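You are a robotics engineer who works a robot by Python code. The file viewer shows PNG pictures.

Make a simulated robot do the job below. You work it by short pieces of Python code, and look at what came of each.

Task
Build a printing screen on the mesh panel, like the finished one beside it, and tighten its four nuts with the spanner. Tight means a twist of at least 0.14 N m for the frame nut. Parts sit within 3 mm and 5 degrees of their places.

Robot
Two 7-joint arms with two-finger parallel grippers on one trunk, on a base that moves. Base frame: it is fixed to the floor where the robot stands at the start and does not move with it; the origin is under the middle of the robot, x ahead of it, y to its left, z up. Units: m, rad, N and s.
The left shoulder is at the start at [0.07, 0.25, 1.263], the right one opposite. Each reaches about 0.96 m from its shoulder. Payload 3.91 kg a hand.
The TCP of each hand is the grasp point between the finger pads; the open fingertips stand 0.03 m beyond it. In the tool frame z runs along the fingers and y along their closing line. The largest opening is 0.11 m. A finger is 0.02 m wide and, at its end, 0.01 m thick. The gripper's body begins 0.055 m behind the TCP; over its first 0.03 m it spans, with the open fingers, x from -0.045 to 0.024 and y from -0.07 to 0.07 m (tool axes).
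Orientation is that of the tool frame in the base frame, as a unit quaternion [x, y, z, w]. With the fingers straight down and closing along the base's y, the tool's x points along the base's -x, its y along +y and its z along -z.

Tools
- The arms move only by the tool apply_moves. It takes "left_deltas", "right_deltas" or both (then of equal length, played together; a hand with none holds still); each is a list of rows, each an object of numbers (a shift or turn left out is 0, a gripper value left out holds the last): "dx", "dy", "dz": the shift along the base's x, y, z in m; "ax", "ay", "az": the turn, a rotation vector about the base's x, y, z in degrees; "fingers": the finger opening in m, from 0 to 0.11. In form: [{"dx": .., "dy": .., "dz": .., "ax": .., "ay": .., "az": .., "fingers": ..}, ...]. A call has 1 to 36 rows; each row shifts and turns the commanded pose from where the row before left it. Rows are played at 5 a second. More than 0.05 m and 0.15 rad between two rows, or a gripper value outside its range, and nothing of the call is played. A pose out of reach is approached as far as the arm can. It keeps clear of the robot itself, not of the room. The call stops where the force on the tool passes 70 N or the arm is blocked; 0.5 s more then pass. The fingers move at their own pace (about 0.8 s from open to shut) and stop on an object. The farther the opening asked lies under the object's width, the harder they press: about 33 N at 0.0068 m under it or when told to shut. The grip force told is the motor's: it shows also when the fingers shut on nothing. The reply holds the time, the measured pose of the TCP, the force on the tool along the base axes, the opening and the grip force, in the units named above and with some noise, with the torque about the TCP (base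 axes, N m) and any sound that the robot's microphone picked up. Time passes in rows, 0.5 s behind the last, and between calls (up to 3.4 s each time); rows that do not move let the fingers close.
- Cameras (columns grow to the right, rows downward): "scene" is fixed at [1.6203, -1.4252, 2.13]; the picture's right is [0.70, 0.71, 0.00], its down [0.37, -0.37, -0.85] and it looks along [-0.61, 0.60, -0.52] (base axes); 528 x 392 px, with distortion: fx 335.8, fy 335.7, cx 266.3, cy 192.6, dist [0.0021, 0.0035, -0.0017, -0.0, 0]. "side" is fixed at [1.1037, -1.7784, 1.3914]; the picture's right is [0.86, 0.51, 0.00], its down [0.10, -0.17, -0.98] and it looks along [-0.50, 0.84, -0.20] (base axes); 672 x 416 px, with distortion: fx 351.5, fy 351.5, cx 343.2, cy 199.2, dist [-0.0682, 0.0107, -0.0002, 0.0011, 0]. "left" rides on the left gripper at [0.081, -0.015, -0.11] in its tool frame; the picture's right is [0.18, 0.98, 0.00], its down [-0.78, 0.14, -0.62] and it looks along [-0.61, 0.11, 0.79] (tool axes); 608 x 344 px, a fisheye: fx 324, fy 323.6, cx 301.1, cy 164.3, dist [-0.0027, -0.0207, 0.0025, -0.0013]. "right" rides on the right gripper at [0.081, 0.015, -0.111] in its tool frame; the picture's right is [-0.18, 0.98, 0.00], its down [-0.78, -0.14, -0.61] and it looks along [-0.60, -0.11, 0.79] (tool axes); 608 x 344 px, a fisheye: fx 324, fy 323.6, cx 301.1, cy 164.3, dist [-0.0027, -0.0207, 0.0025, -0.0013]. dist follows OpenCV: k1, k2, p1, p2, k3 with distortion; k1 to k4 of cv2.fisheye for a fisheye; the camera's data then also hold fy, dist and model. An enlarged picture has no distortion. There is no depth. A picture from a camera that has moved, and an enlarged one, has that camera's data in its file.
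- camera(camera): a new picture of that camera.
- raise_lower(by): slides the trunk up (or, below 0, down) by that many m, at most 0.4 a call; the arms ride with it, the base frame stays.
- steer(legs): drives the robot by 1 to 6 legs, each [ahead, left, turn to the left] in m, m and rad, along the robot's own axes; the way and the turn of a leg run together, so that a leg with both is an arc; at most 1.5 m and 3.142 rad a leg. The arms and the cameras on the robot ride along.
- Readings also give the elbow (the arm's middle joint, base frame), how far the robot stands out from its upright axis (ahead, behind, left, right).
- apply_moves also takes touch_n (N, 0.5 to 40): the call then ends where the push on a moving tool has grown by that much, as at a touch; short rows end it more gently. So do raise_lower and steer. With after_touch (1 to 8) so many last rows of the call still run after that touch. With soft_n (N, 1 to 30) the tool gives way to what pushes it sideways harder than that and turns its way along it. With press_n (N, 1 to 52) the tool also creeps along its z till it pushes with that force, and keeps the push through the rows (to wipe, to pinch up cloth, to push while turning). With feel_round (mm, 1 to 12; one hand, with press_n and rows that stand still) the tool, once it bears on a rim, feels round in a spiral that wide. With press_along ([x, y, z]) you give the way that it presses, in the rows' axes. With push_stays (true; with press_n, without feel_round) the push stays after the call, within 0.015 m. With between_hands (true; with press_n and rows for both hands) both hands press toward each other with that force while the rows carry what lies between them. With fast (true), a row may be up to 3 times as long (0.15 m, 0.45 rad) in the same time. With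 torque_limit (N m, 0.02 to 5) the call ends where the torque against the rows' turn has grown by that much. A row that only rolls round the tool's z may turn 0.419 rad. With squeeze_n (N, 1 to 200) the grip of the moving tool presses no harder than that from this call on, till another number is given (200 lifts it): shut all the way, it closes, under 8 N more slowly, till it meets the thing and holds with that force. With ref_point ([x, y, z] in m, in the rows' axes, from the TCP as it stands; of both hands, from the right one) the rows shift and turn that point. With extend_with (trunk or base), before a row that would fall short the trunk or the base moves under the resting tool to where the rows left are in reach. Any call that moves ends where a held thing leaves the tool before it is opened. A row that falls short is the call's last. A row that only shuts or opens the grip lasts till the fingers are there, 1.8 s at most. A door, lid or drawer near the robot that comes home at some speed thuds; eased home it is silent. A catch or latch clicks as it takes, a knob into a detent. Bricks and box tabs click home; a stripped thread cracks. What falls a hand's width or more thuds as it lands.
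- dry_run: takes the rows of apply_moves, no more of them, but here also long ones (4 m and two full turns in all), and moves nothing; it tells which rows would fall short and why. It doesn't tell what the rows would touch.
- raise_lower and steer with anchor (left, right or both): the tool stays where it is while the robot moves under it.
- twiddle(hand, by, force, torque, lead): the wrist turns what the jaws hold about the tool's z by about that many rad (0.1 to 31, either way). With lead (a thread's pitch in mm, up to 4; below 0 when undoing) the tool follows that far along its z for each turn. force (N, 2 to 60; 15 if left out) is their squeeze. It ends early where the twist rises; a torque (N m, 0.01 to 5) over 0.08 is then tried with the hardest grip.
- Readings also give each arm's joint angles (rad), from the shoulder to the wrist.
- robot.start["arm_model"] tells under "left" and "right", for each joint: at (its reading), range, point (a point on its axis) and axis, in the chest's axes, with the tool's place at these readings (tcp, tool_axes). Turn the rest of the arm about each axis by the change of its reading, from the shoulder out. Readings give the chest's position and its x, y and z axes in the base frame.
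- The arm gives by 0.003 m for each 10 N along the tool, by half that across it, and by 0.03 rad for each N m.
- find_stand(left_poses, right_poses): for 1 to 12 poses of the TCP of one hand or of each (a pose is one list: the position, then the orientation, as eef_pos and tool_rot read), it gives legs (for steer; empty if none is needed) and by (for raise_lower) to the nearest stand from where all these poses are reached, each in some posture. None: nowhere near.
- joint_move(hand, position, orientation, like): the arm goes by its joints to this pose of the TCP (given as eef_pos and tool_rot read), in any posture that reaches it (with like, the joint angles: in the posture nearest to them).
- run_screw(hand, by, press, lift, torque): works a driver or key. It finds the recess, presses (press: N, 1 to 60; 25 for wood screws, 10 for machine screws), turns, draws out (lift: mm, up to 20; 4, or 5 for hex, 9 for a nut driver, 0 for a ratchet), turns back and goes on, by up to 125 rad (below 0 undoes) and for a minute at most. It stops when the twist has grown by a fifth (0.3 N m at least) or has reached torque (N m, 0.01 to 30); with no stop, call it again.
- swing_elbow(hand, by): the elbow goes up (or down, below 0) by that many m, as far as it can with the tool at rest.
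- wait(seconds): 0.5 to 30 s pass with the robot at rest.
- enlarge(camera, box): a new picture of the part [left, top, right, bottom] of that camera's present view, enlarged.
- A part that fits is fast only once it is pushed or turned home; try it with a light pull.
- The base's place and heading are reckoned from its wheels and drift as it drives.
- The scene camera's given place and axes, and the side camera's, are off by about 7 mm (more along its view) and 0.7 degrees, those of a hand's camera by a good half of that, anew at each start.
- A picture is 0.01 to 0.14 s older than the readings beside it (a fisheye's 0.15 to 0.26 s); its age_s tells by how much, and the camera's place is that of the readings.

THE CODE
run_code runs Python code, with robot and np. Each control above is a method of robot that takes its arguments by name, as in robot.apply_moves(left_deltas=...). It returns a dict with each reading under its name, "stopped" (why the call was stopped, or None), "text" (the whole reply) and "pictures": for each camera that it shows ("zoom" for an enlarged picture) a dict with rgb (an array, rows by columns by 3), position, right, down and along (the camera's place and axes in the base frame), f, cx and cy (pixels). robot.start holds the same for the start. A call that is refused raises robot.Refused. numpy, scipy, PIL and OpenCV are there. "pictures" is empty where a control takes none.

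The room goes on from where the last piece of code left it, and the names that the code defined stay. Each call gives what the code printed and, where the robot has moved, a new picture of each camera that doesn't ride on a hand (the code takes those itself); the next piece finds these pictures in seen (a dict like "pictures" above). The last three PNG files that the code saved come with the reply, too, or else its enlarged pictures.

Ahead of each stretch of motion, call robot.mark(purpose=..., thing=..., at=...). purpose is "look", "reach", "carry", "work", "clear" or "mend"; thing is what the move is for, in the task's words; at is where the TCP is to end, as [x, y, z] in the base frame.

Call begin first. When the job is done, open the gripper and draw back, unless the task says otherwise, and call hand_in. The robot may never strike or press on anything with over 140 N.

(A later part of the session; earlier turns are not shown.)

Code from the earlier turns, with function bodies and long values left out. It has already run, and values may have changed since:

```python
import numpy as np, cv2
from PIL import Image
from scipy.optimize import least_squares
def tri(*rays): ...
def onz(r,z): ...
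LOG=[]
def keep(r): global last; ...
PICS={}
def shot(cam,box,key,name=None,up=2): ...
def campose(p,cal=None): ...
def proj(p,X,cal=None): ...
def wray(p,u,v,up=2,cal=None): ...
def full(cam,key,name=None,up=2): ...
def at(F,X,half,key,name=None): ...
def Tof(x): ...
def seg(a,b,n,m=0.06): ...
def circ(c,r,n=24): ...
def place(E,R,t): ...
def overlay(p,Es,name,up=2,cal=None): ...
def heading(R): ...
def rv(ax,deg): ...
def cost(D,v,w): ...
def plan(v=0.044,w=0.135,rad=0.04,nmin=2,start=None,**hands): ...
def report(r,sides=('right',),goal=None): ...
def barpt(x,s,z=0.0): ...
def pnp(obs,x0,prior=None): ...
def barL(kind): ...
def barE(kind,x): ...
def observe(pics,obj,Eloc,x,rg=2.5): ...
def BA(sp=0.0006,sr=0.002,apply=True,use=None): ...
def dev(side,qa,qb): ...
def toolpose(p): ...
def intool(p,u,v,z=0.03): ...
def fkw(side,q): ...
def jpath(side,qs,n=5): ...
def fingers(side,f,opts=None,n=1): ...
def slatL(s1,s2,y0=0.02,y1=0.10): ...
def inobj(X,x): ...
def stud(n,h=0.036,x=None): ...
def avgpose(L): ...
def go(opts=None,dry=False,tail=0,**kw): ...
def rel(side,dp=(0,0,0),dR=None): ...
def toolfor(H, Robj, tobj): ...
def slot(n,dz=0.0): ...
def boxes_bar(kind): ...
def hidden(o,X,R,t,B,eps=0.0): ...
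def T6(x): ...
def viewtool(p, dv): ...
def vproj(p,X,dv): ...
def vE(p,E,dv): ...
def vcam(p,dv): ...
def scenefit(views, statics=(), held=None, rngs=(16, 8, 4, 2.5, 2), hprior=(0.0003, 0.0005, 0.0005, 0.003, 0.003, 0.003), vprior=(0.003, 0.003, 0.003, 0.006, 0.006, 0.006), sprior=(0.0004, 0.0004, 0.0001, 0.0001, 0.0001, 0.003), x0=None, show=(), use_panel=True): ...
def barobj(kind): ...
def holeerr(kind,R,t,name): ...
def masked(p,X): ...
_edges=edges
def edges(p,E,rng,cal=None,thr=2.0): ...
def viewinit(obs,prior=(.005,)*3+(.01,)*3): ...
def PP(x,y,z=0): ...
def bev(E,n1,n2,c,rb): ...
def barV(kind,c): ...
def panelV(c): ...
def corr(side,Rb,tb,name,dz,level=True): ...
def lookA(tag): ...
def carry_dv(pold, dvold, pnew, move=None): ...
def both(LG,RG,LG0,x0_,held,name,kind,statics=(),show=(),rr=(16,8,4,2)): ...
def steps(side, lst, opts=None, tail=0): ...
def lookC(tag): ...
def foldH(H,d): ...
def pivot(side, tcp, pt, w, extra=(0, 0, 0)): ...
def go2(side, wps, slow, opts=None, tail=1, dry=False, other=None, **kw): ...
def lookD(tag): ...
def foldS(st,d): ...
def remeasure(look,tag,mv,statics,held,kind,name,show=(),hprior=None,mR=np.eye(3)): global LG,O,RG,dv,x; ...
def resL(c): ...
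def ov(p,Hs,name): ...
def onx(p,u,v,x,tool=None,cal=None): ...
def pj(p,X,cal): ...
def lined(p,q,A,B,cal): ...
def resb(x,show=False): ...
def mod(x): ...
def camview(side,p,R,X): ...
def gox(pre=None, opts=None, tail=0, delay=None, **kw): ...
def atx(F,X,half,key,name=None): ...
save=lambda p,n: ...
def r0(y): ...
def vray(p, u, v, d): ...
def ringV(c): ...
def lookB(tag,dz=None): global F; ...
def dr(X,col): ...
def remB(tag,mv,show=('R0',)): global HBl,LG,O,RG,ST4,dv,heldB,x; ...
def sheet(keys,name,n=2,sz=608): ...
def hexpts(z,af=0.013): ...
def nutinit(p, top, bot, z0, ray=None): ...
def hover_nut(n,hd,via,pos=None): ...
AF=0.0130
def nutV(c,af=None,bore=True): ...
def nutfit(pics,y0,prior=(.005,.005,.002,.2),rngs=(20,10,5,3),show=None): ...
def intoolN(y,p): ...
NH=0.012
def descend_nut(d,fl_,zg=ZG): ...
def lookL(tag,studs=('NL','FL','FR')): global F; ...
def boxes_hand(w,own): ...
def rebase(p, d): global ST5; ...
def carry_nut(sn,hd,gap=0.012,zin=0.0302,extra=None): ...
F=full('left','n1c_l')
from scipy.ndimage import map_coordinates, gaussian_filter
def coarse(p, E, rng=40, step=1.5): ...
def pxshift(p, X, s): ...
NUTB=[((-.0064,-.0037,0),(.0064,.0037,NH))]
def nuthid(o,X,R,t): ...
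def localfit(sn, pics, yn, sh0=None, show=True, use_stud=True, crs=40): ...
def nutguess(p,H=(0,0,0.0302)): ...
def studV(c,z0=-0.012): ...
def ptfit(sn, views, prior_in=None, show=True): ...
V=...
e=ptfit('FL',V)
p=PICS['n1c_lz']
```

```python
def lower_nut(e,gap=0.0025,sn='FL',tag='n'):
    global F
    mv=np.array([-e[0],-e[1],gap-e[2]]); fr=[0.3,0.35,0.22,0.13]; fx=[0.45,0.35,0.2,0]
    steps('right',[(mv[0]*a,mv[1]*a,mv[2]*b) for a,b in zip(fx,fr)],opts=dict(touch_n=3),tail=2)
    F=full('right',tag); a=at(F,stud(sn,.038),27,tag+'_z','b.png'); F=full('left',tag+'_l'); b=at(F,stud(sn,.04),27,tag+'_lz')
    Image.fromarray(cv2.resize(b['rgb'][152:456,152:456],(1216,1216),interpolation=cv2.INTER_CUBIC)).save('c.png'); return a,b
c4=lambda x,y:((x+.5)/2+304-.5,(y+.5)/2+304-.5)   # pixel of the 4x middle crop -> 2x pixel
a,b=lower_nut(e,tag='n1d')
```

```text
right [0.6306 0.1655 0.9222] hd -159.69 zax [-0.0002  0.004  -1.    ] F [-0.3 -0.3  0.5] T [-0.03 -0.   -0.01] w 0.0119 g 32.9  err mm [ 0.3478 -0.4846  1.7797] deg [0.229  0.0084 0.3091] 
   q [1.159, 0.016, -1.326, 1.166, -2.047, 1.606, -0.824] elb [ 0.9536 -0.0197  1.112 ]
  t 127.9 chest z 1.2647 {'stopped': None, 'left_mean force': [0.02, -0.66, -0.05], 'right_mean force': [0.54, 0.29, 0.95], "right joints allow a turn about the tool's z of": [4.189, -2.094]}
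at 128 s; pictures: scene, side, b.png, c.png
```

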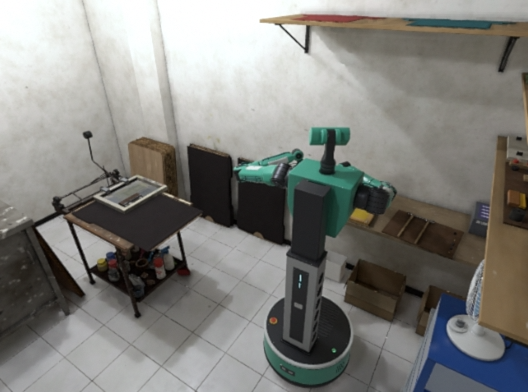

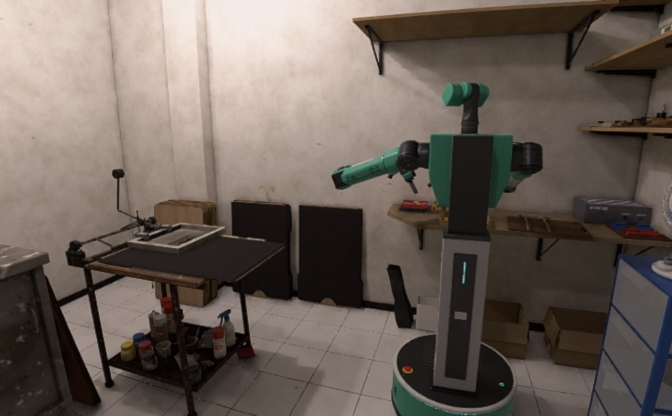

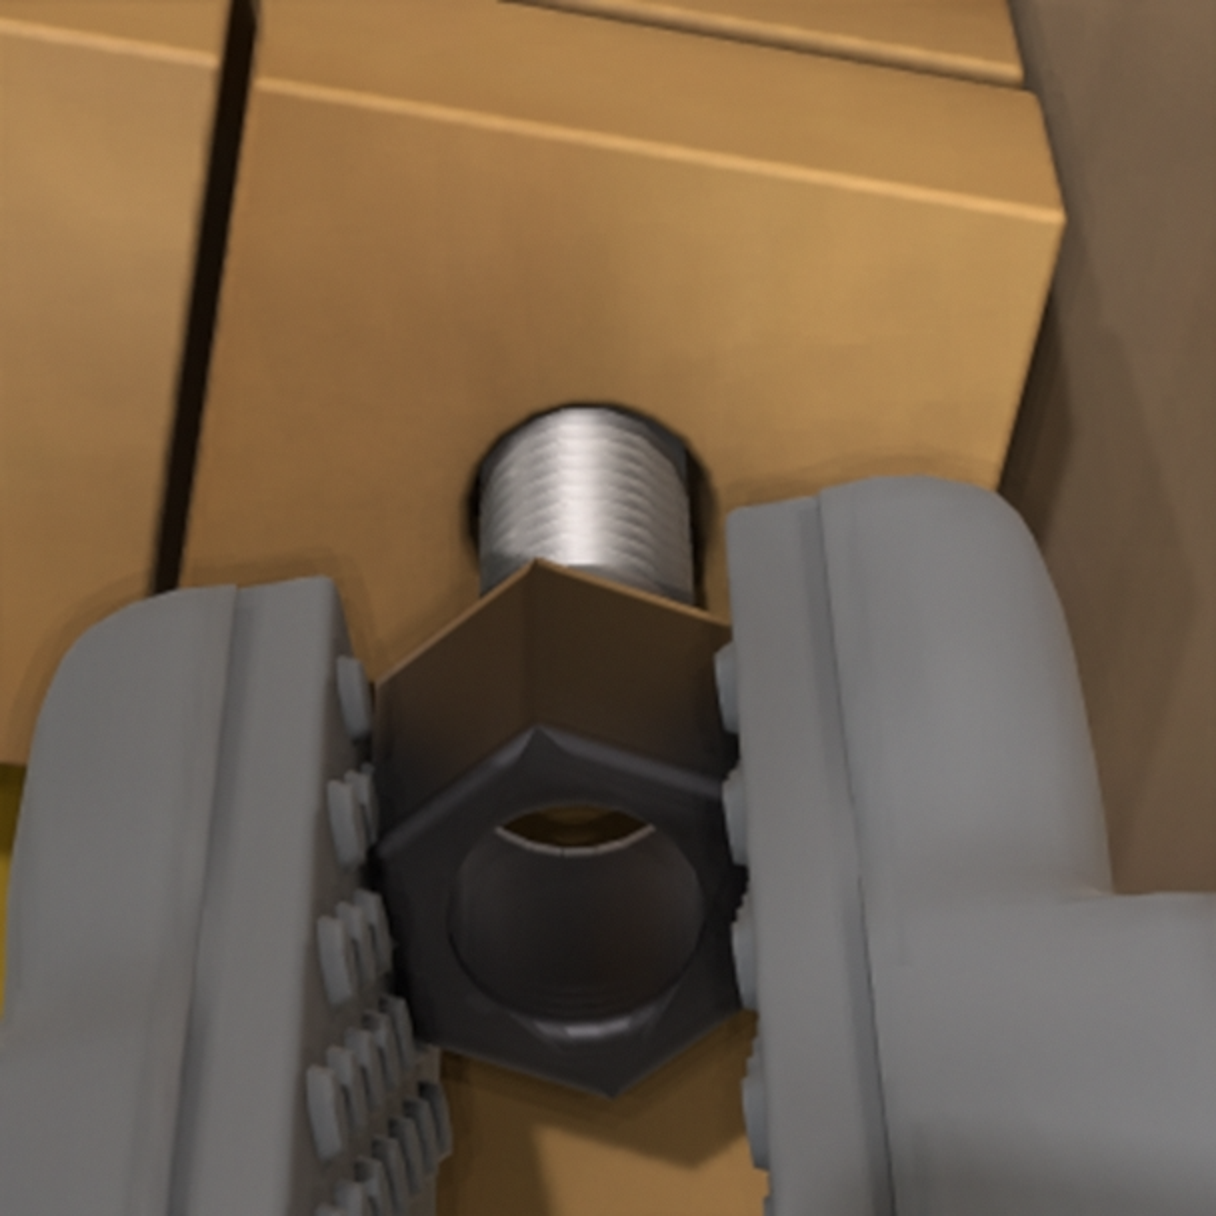

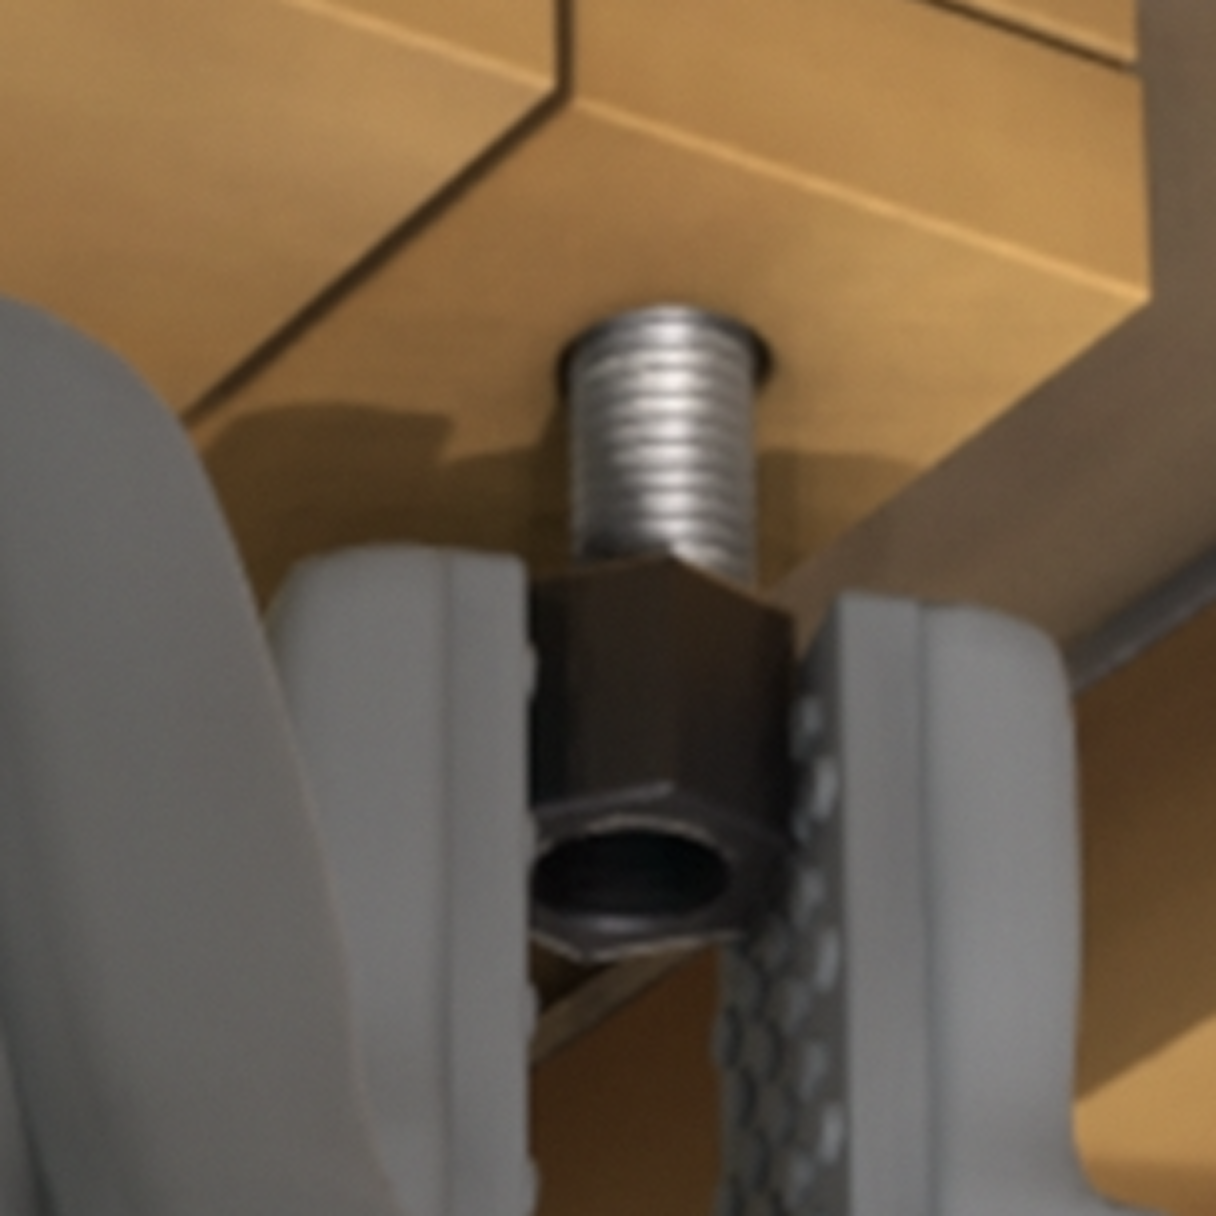

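```python
def ptfit(sn,views,prior_in=None,show=True,ref=None):
    global PX
    S=stud(sn,.037); pr_=[p for p,_ in views if p['cam']=='right'][0]; tR,RR=toolpose(pr_); ex=RR[:,0].copy(); ex[2]=0; ex/=np.linalg.norm(ex); rc=AF/np.sqrt(3); Z=np.array([0,0,1.])
    def pts(p,y,d):
        o=campose(p)[0]; e=o-S; e[2]=0; e/=np.linalg.norm(e)
        P=dict(top=S+d,topn=S+d+e*.00295,chn=S+d+e*.00395-Z*.00125,bn=y+d+ex*rc,tn=y+d+ex*rc+Z*NH,tf=y+d-ex*rc+Z*NH,bore=y+d+Z*NH)
        for k,X in (ref or {}).get(p['cam'],{}).items(): P[k]=S+d+X
        return P
    def res(x):
        r=[]
        for i,(p,Q) in enumerate(views):
            d=x[3+3*i:6+3*i]; P=pts(p,x[:3],d); r+=[(pj(p,P[k],None)-q)/2 for k,q in Q.items() if k in P]+[d/.003]
            if p is pr_ and prior_in is not None: r.append((RR.T@(x[:3]+d-tR)-prior_in)/np.array([5e-4,3e-4,7e-4]))
        return np.concatenate(r)
    s=least_squares(res,np.r_[tR+RR@[0,0,.03],np.zeros(3*len(views))],x_scale=1e-3); x=s.x; i=[p is pr_ for p,_ in views].index(True); sd=np.sqrt(np.diag(np.linalg.inv(s.jac.T@s.jac)))
    print('nut bottom from stud top mm',((x[:3]-S)*1e3).round(2),'sd',(sd[:3]*1e3).round(2),'in hand',(RR.T@(x[:3]+x[3+3*i:6+3*i]-tR)*1e3).round(2),'shifts',(x[3:]*1e3).round(1),'max res',np.abs(s.fun).max().round(1))
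    # further points (on the bars' top) become references for the next pictures
    PX={p['cam']:{k:onz(wray(p,*q),S[2]-.013+x[5+3*i])-x[3+3*i:6+3*i]-S for k,q in Q.items() if k.startswith('r')} for i,(p,Q) in enumerate(views)}
    if show:
        ims=[]; yaw=np.radians(heading(RR)+90)
        for i,(p,Q) in enumerate(views):
            d=x[3+3*i:6+3*i]; o=campose(p)[0]; Rn,tn=Tof(np.r_[x[:3]+d,yaw])
            overlay(p,np.vstack([place(studV(o-S),np.eye(3),S+d),place(nutV(Rn.T@(o-tn)),Rn,tn)]),'t.png'); ims.append(cv2.resize(np.array(Image.open('t.png')),(800,800),interpolation=cv2.INTER_AREA))
        import os; os.remove('t.png'); Image.fromarray(np.hstack(ims)).save('z1.png')
    return x[:3]-S
V[0][1].update(r1=(560,403),r2=(1003,222),r3=(250,100)); V[1][1].update(r1=(633,433),r2=(874,429),r3=(584,327))
ptfit('FL',V,prior_in=np.array([-.0003,0,.0305]),show=False); REF=PX; print(REF)
V2=[(a,dict(r1=(582,403),r2=(1065,216),r3=(256,80),bn=(537,560),tn=(539,727),tf=(612,1097),bore=(575.5,914.5))),(b,dict(r1=c4(668,306),r2=c4(1151,299),r3=c4(570,96),bn=c4(674,552),tn=c4(670,785),bore=c4(630,873),tf=c4(590,960)))]
e=ptfit('FL',V2,prior_in=np.array([-.0003,0,.0305]),ref=REF)
```

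```text
nut bottom from stud top mm [-1.33 -1.32 14.02] sd [0.19 0.08 0.34] in hand [-0.79 -0.24 31.03] shifts [ 3.8 -0.8  0.4  1.6  3.9 -0.7] max res 1.9
{'right': {'r1': array([-0.0046, -0.0009, -0.013 ]), 'r2': array([-0.015,  0.015, -0.013]), 'r3': array([-0.015 , -0.0149, -0.013 ])}, 'left': {'r1': array([-0.0042, -0.0027, -0.013 ]), 'r2': array([-0.0153,  0.0149, -0.013 ]), 'r3': array([-0.0154, -0.0157, -0.013 ])}}
nut bottom from stud top mm [ 2.43 -0.2  -0.04] sd [0.14 0.06 0.24] in hand [-1.07 -0.3  31.51] shifts [ 2.  -0.5  1.9  0.3  3.   0.1] max res 1.7
at 128 s; pictures: z1.png
```

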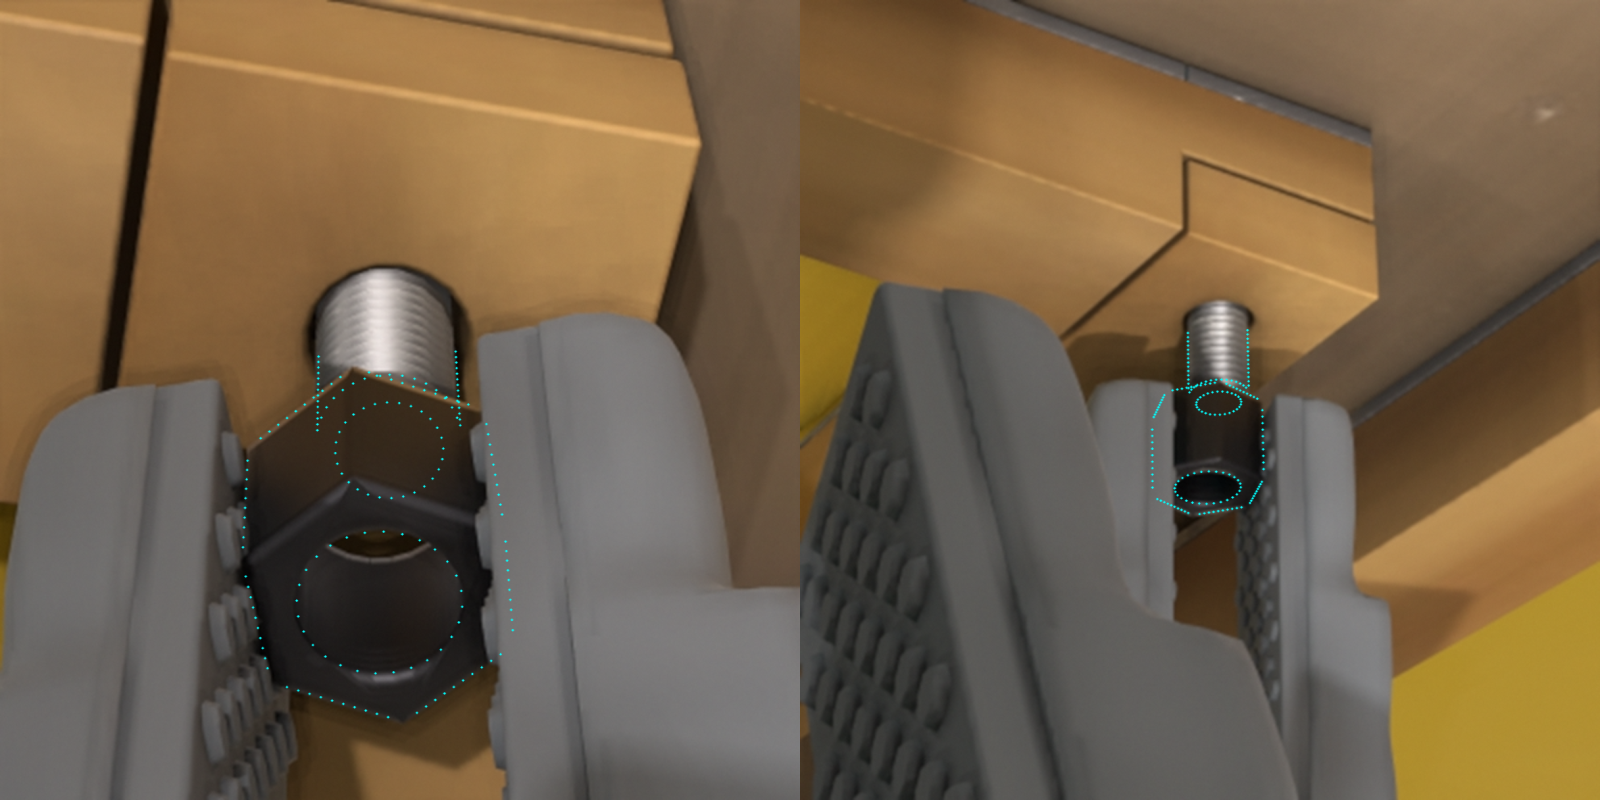

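```python
def looknut(sn,tag):
    global F
    F=full('right',tag); a=shot('right',[276,86,330,140],tag+'_z','b.png'); F=full('left',tag+'_l'); b=at(F,stud(sn,.04),27,tag+'_lz')
    Image.fromarray(cv2.resize(b['rgb'][152:456,152:456],(1216,1216),interpolation=cv2.INTER_CUBIC)).save('c.png'); return a,b
steps('right',[(-0.0012,0.0001,0.0002),(-0.0009,0.0001,0.0)],tail=2)
a,b=looknut('FL','n1e')
```

```text
right [0.6283 0.1659 0.9213] hd -159.69 zax [-0.0002  0.004  -1.    ] F [ 0.1 -0.   0.7] T [ 0.02 -0.01  0.01] w 0.0119 g 33.1  err mm [ 0.1803 -0.2508  0.6797] deg [0.229  0.0084 0.3091] 
   q [1.159, 0.012, -1.328, 1.164, -2.047, 1.606, -0.822] elb [ 0.9537 -0.0239  1.1082]
  t 128.8 chest z 1.2646 {'stopped': None, 'left_mean force': [0.34, 0.31, 0.05], 'right_mean force': [-0.06, -0.23, -0.41], "right joints allow a turn about the tool's z of": [4.189, -2.094]}
at 129 s; pictures: scene, side, b.png, c.png
```

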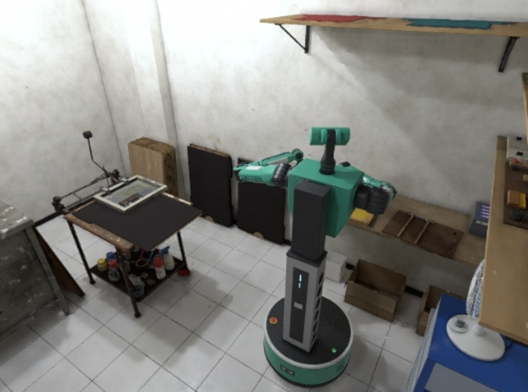

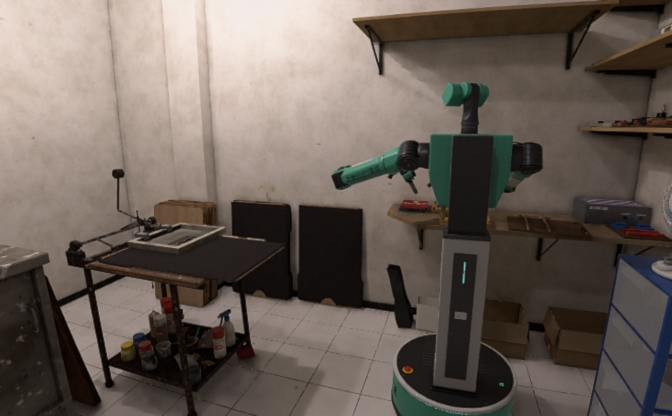

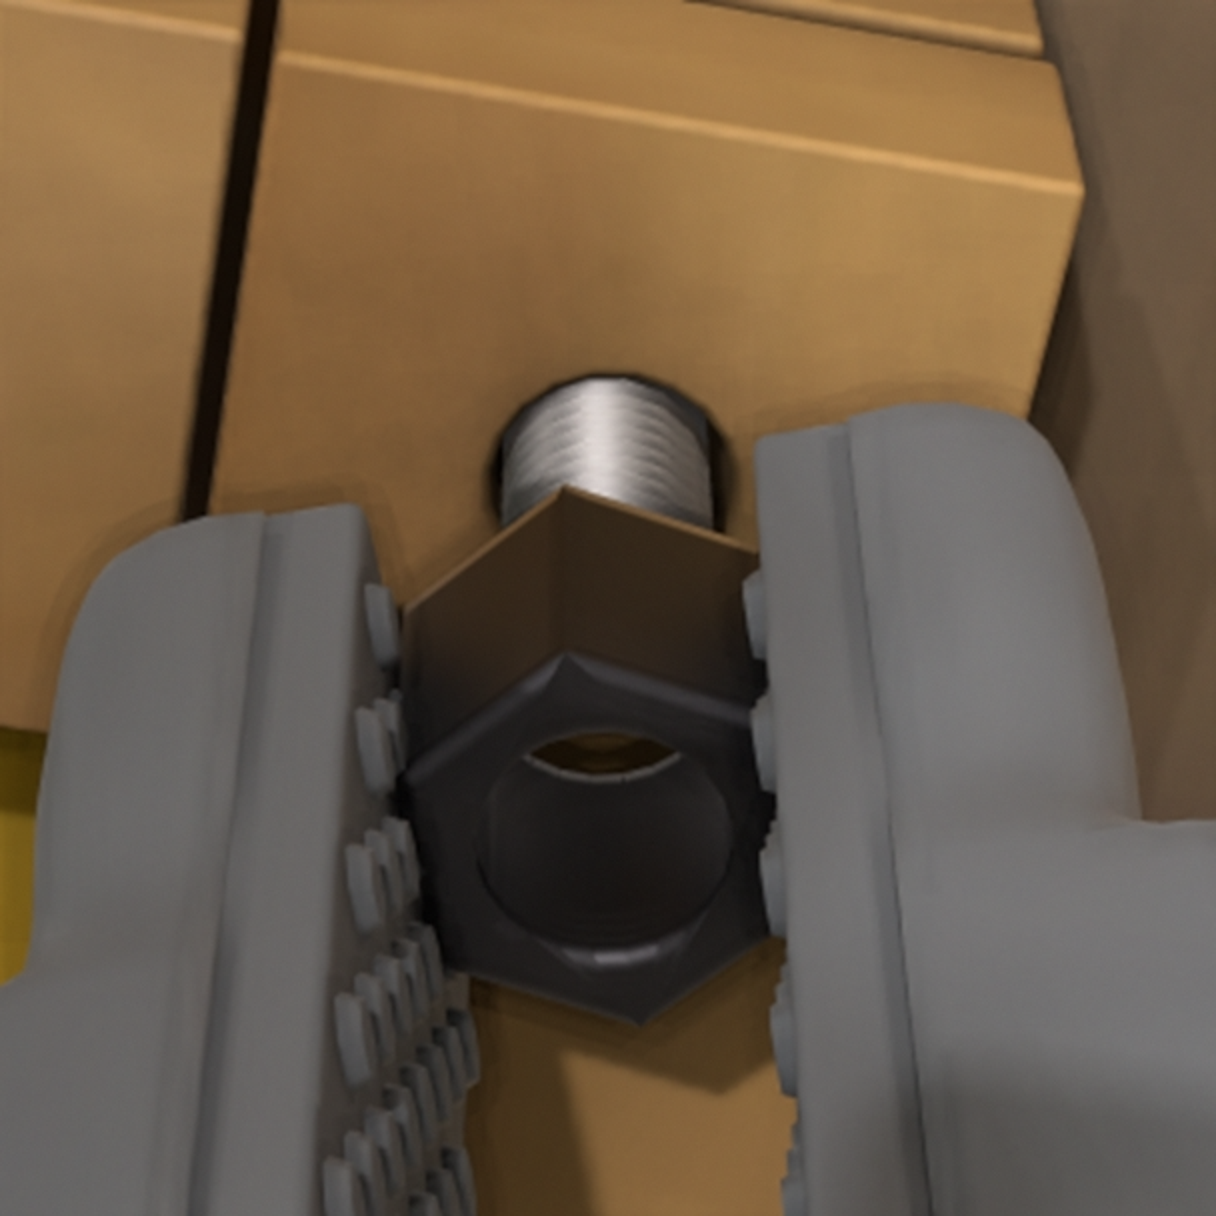

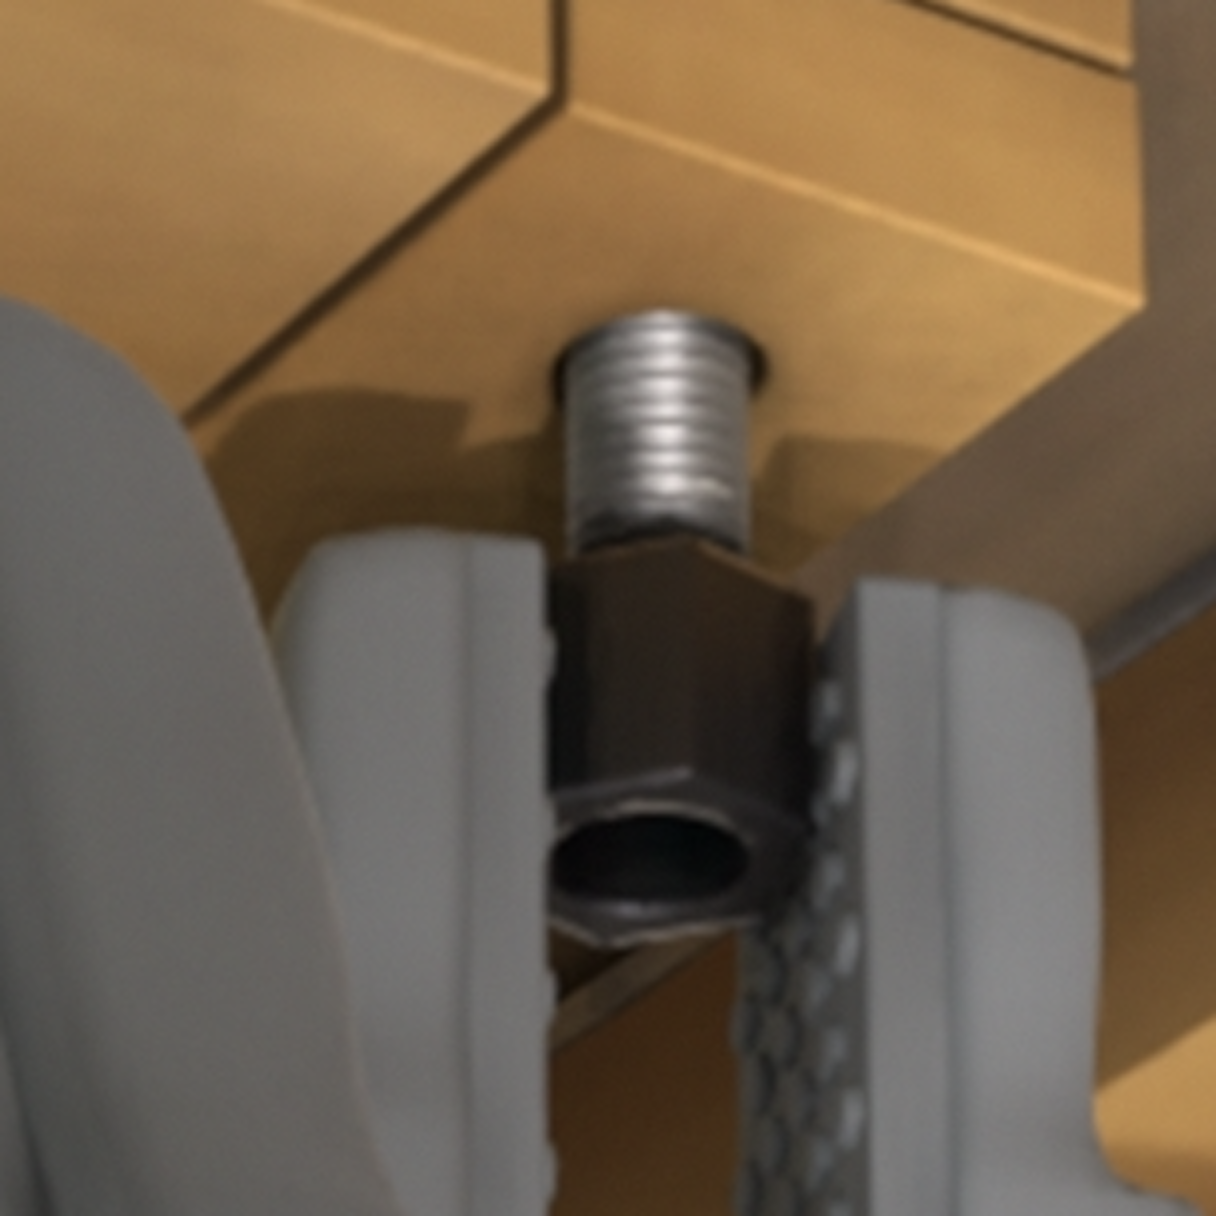

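```python
V2=[(a,dict(r1=(604,373),r2=(1084,186),r3=(277,53),bn=(565,486),tn=(567,654),tf=(640,1025),bore=(604,841))),(b,dict(r1=c4(662,310),r2=c4(1145,303),r3=c4(564,100),bn=c4(693,537),tn=c4(689,770),bore=c4(650,858),tf=c4(609,945)))]
e=ptfit('FL',V2,prior_in=np.array([-.0003,0,.0305]),ref=REF)
```

```text
nut bottom from stud top mm [ 0.66 -0.24 -0.05] sd [0.14 0.06 0.24] in hand [-0.87 -0.27 31.16] shifts [ 1.8  0.6  1.6  0.9  3.2 -0.1] max res 1.6
at 129 s; pictures: z1.png
```

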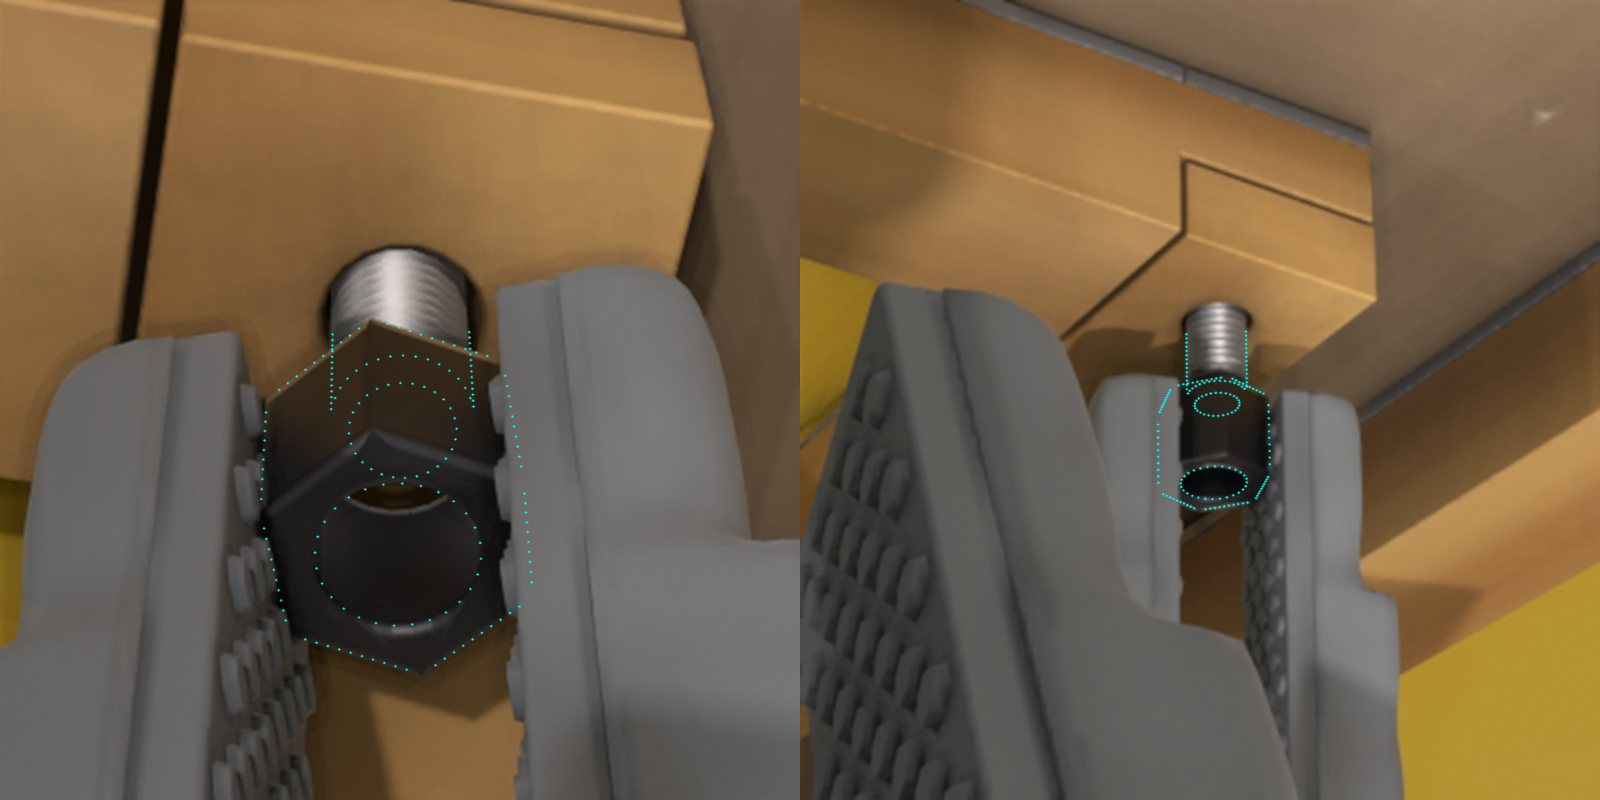

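```python
r=steps('right',[(-0.0004,0.0002,-0.0006),(-0.0001,0,-0.0008)]+[(0,0,-0.001)]*5,opts=dict(touch_n=3),tail=2)
print(r['text'][-400:])
a,b=looknut('FL','n1f')
```

```text
right [0.6274 0.166  0.9146] hd -159.69 zax [-0.0002  0.004  -1.    ] F [-0.5  0.4  0.4] T [ 0.03  0.03 -0.02] w 0.0119 g 33.0  err mm [-0.2129 -0.302   0.3797] deg [0.229  0.0084 0.3091] 
   q [1.152, 0.01, -1.333, 1.155, -2.051, 1.593, -0.826] elb [ 0.9502 -0.0201  1.1095]
  t 130.8 chest z 1.2646 {'stopped': None, 'left_mean force': [-0.19, 0.01, -0.32], 'right_mean force': [-0.7, -0.04, 0.16], "right joints allow a turn about the tool's z of": [4.189, -2.094]}
 1.155, -2.051, 1.593, -0.826]
right_elbow: [0.9198, 0.2394, 1.1095]
right joints allow a turn about the tool's z of: [4.189, -2.094]
trunk travel left (down, up): [-0.699, 0.241]
robot x, y, heading: [0.8222, -0.246, 1.856]
stands out: [0.691, 0.29, 0.692, 0.311]
chest position: [0.8173, -0.2452, 1.2646]
chest axes: [[-0.2838, 0.9589, -0.0038], [-0.9589, -0.2838, -0.0018], [-0.0028, 0.0031, 1.0]]
at 131 s; pictures: scene, side, b.png, c.png
```

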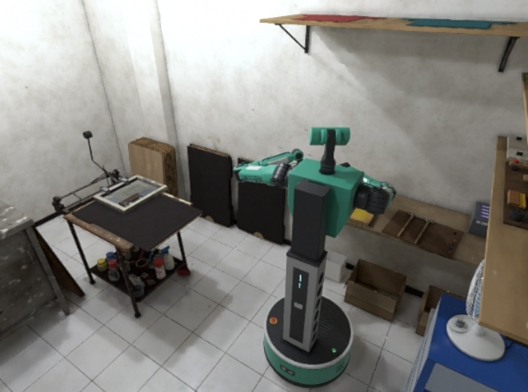

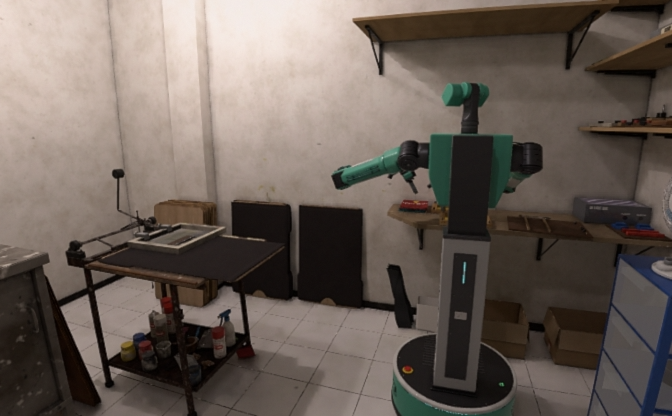

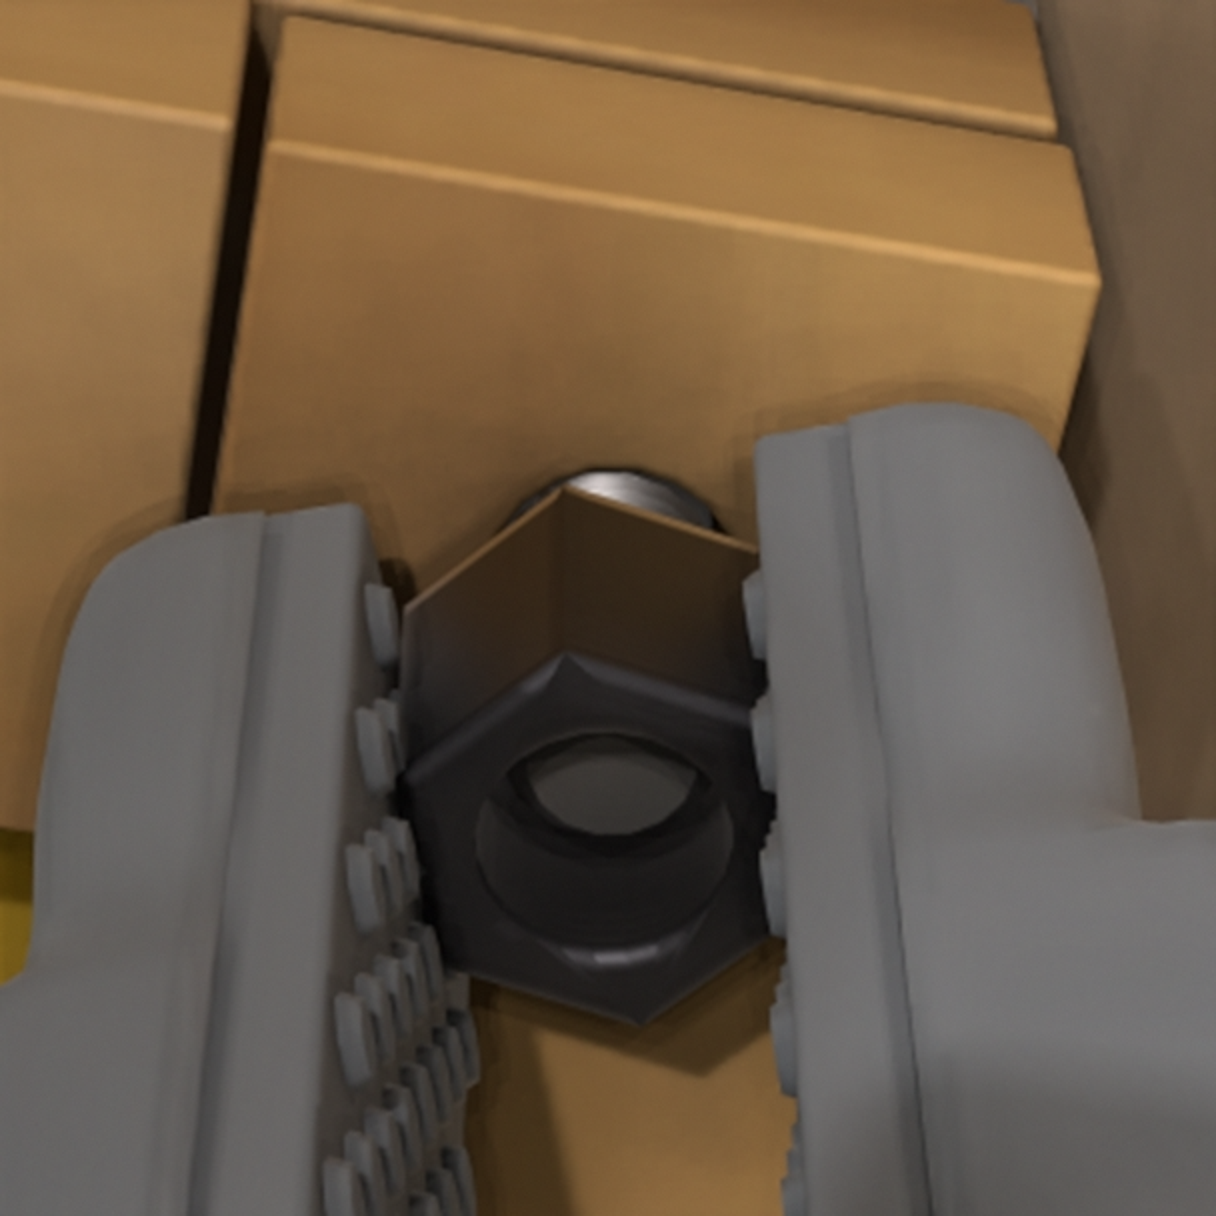

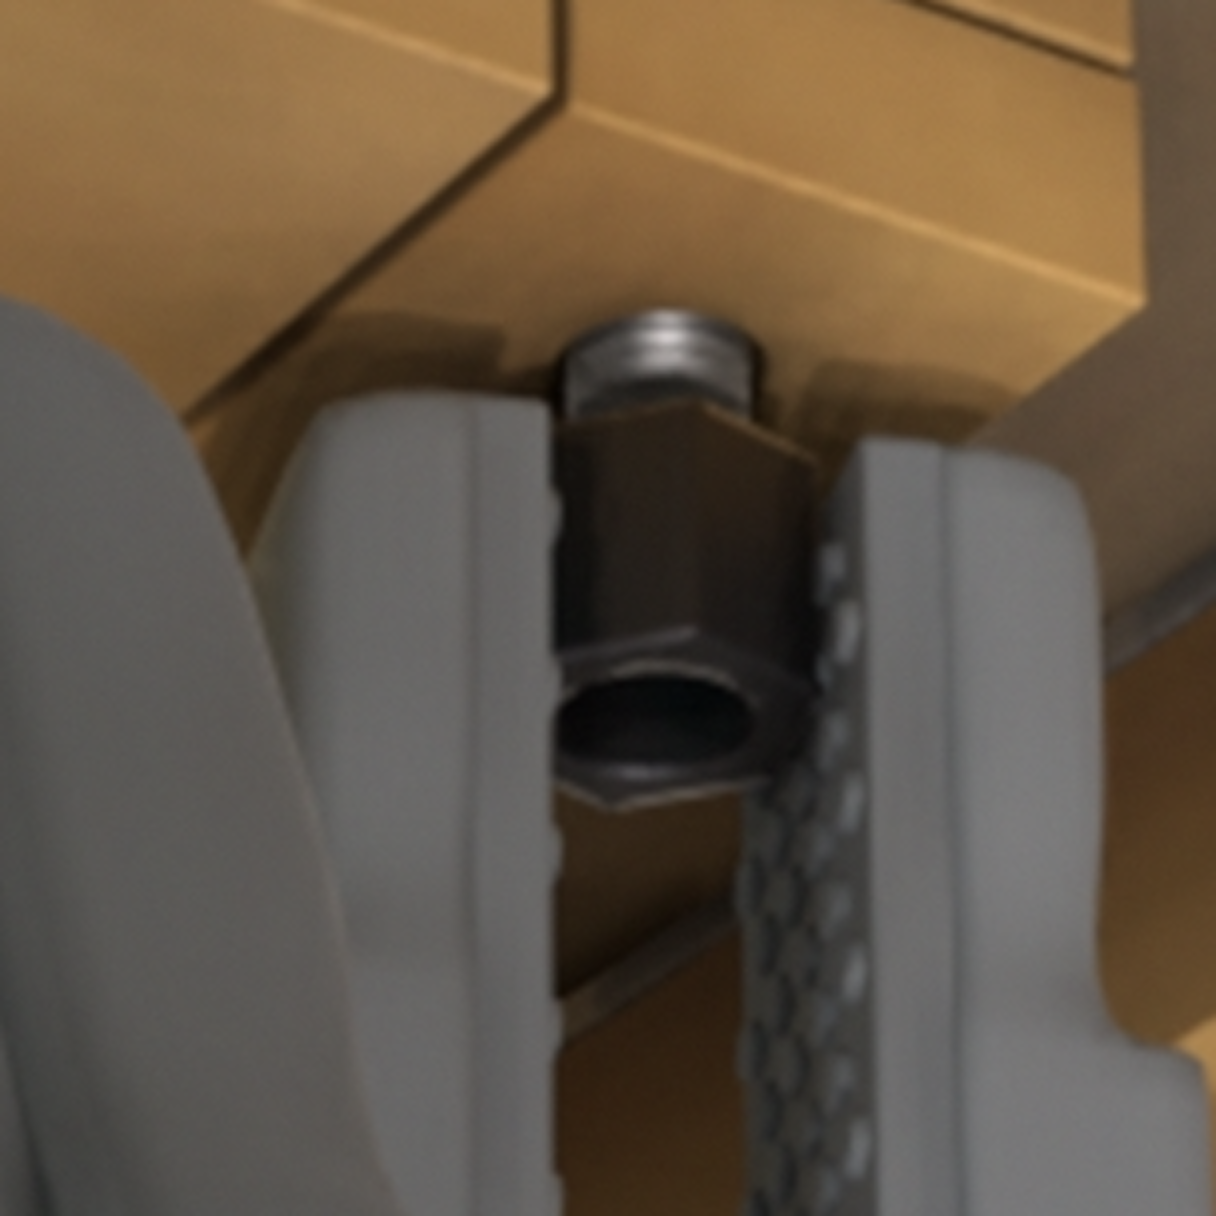

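```python
r=steps('right',[(0,0,-0.001)]*7,opts=dict(touch_n=3),tail=2)
a,b=looknut('FL','n1g')
```

```text
right [0.6274 0.1648 0.9143] hd -159.69 zax [-0.0002  0.004  -1.    ] F [-0.3 -0.  -0.6] T [-0.07  0.06  0.  ] w 0.0119 g 33.0  err mm [-0.251  -1.5383  7.0797] deg [0.229  0.0084 0.3091] 
   q [1.15, 0.01, -1.333, 1.154, -2.051, 1.592, -0.827] elb [ 0.9526 -0.0225  1.1069]
  t 132.3 chest z 1.2646 {'stopped': "stopped in row 5 (right hand): the force on the tool changed by as much as was asked; the commanded pose now lies on the row's line, as far along as the tool got", "right joints allow a turn about the tool's z of": [4.189, -2.094], 'stopped in row 5 (right hand)': "the force on the tool changed by as much as was asked; the commanded pose now lies on the row's line, as far along as the tool got"}
at 132 s; pictures: scene, side, b.png, c.png
```

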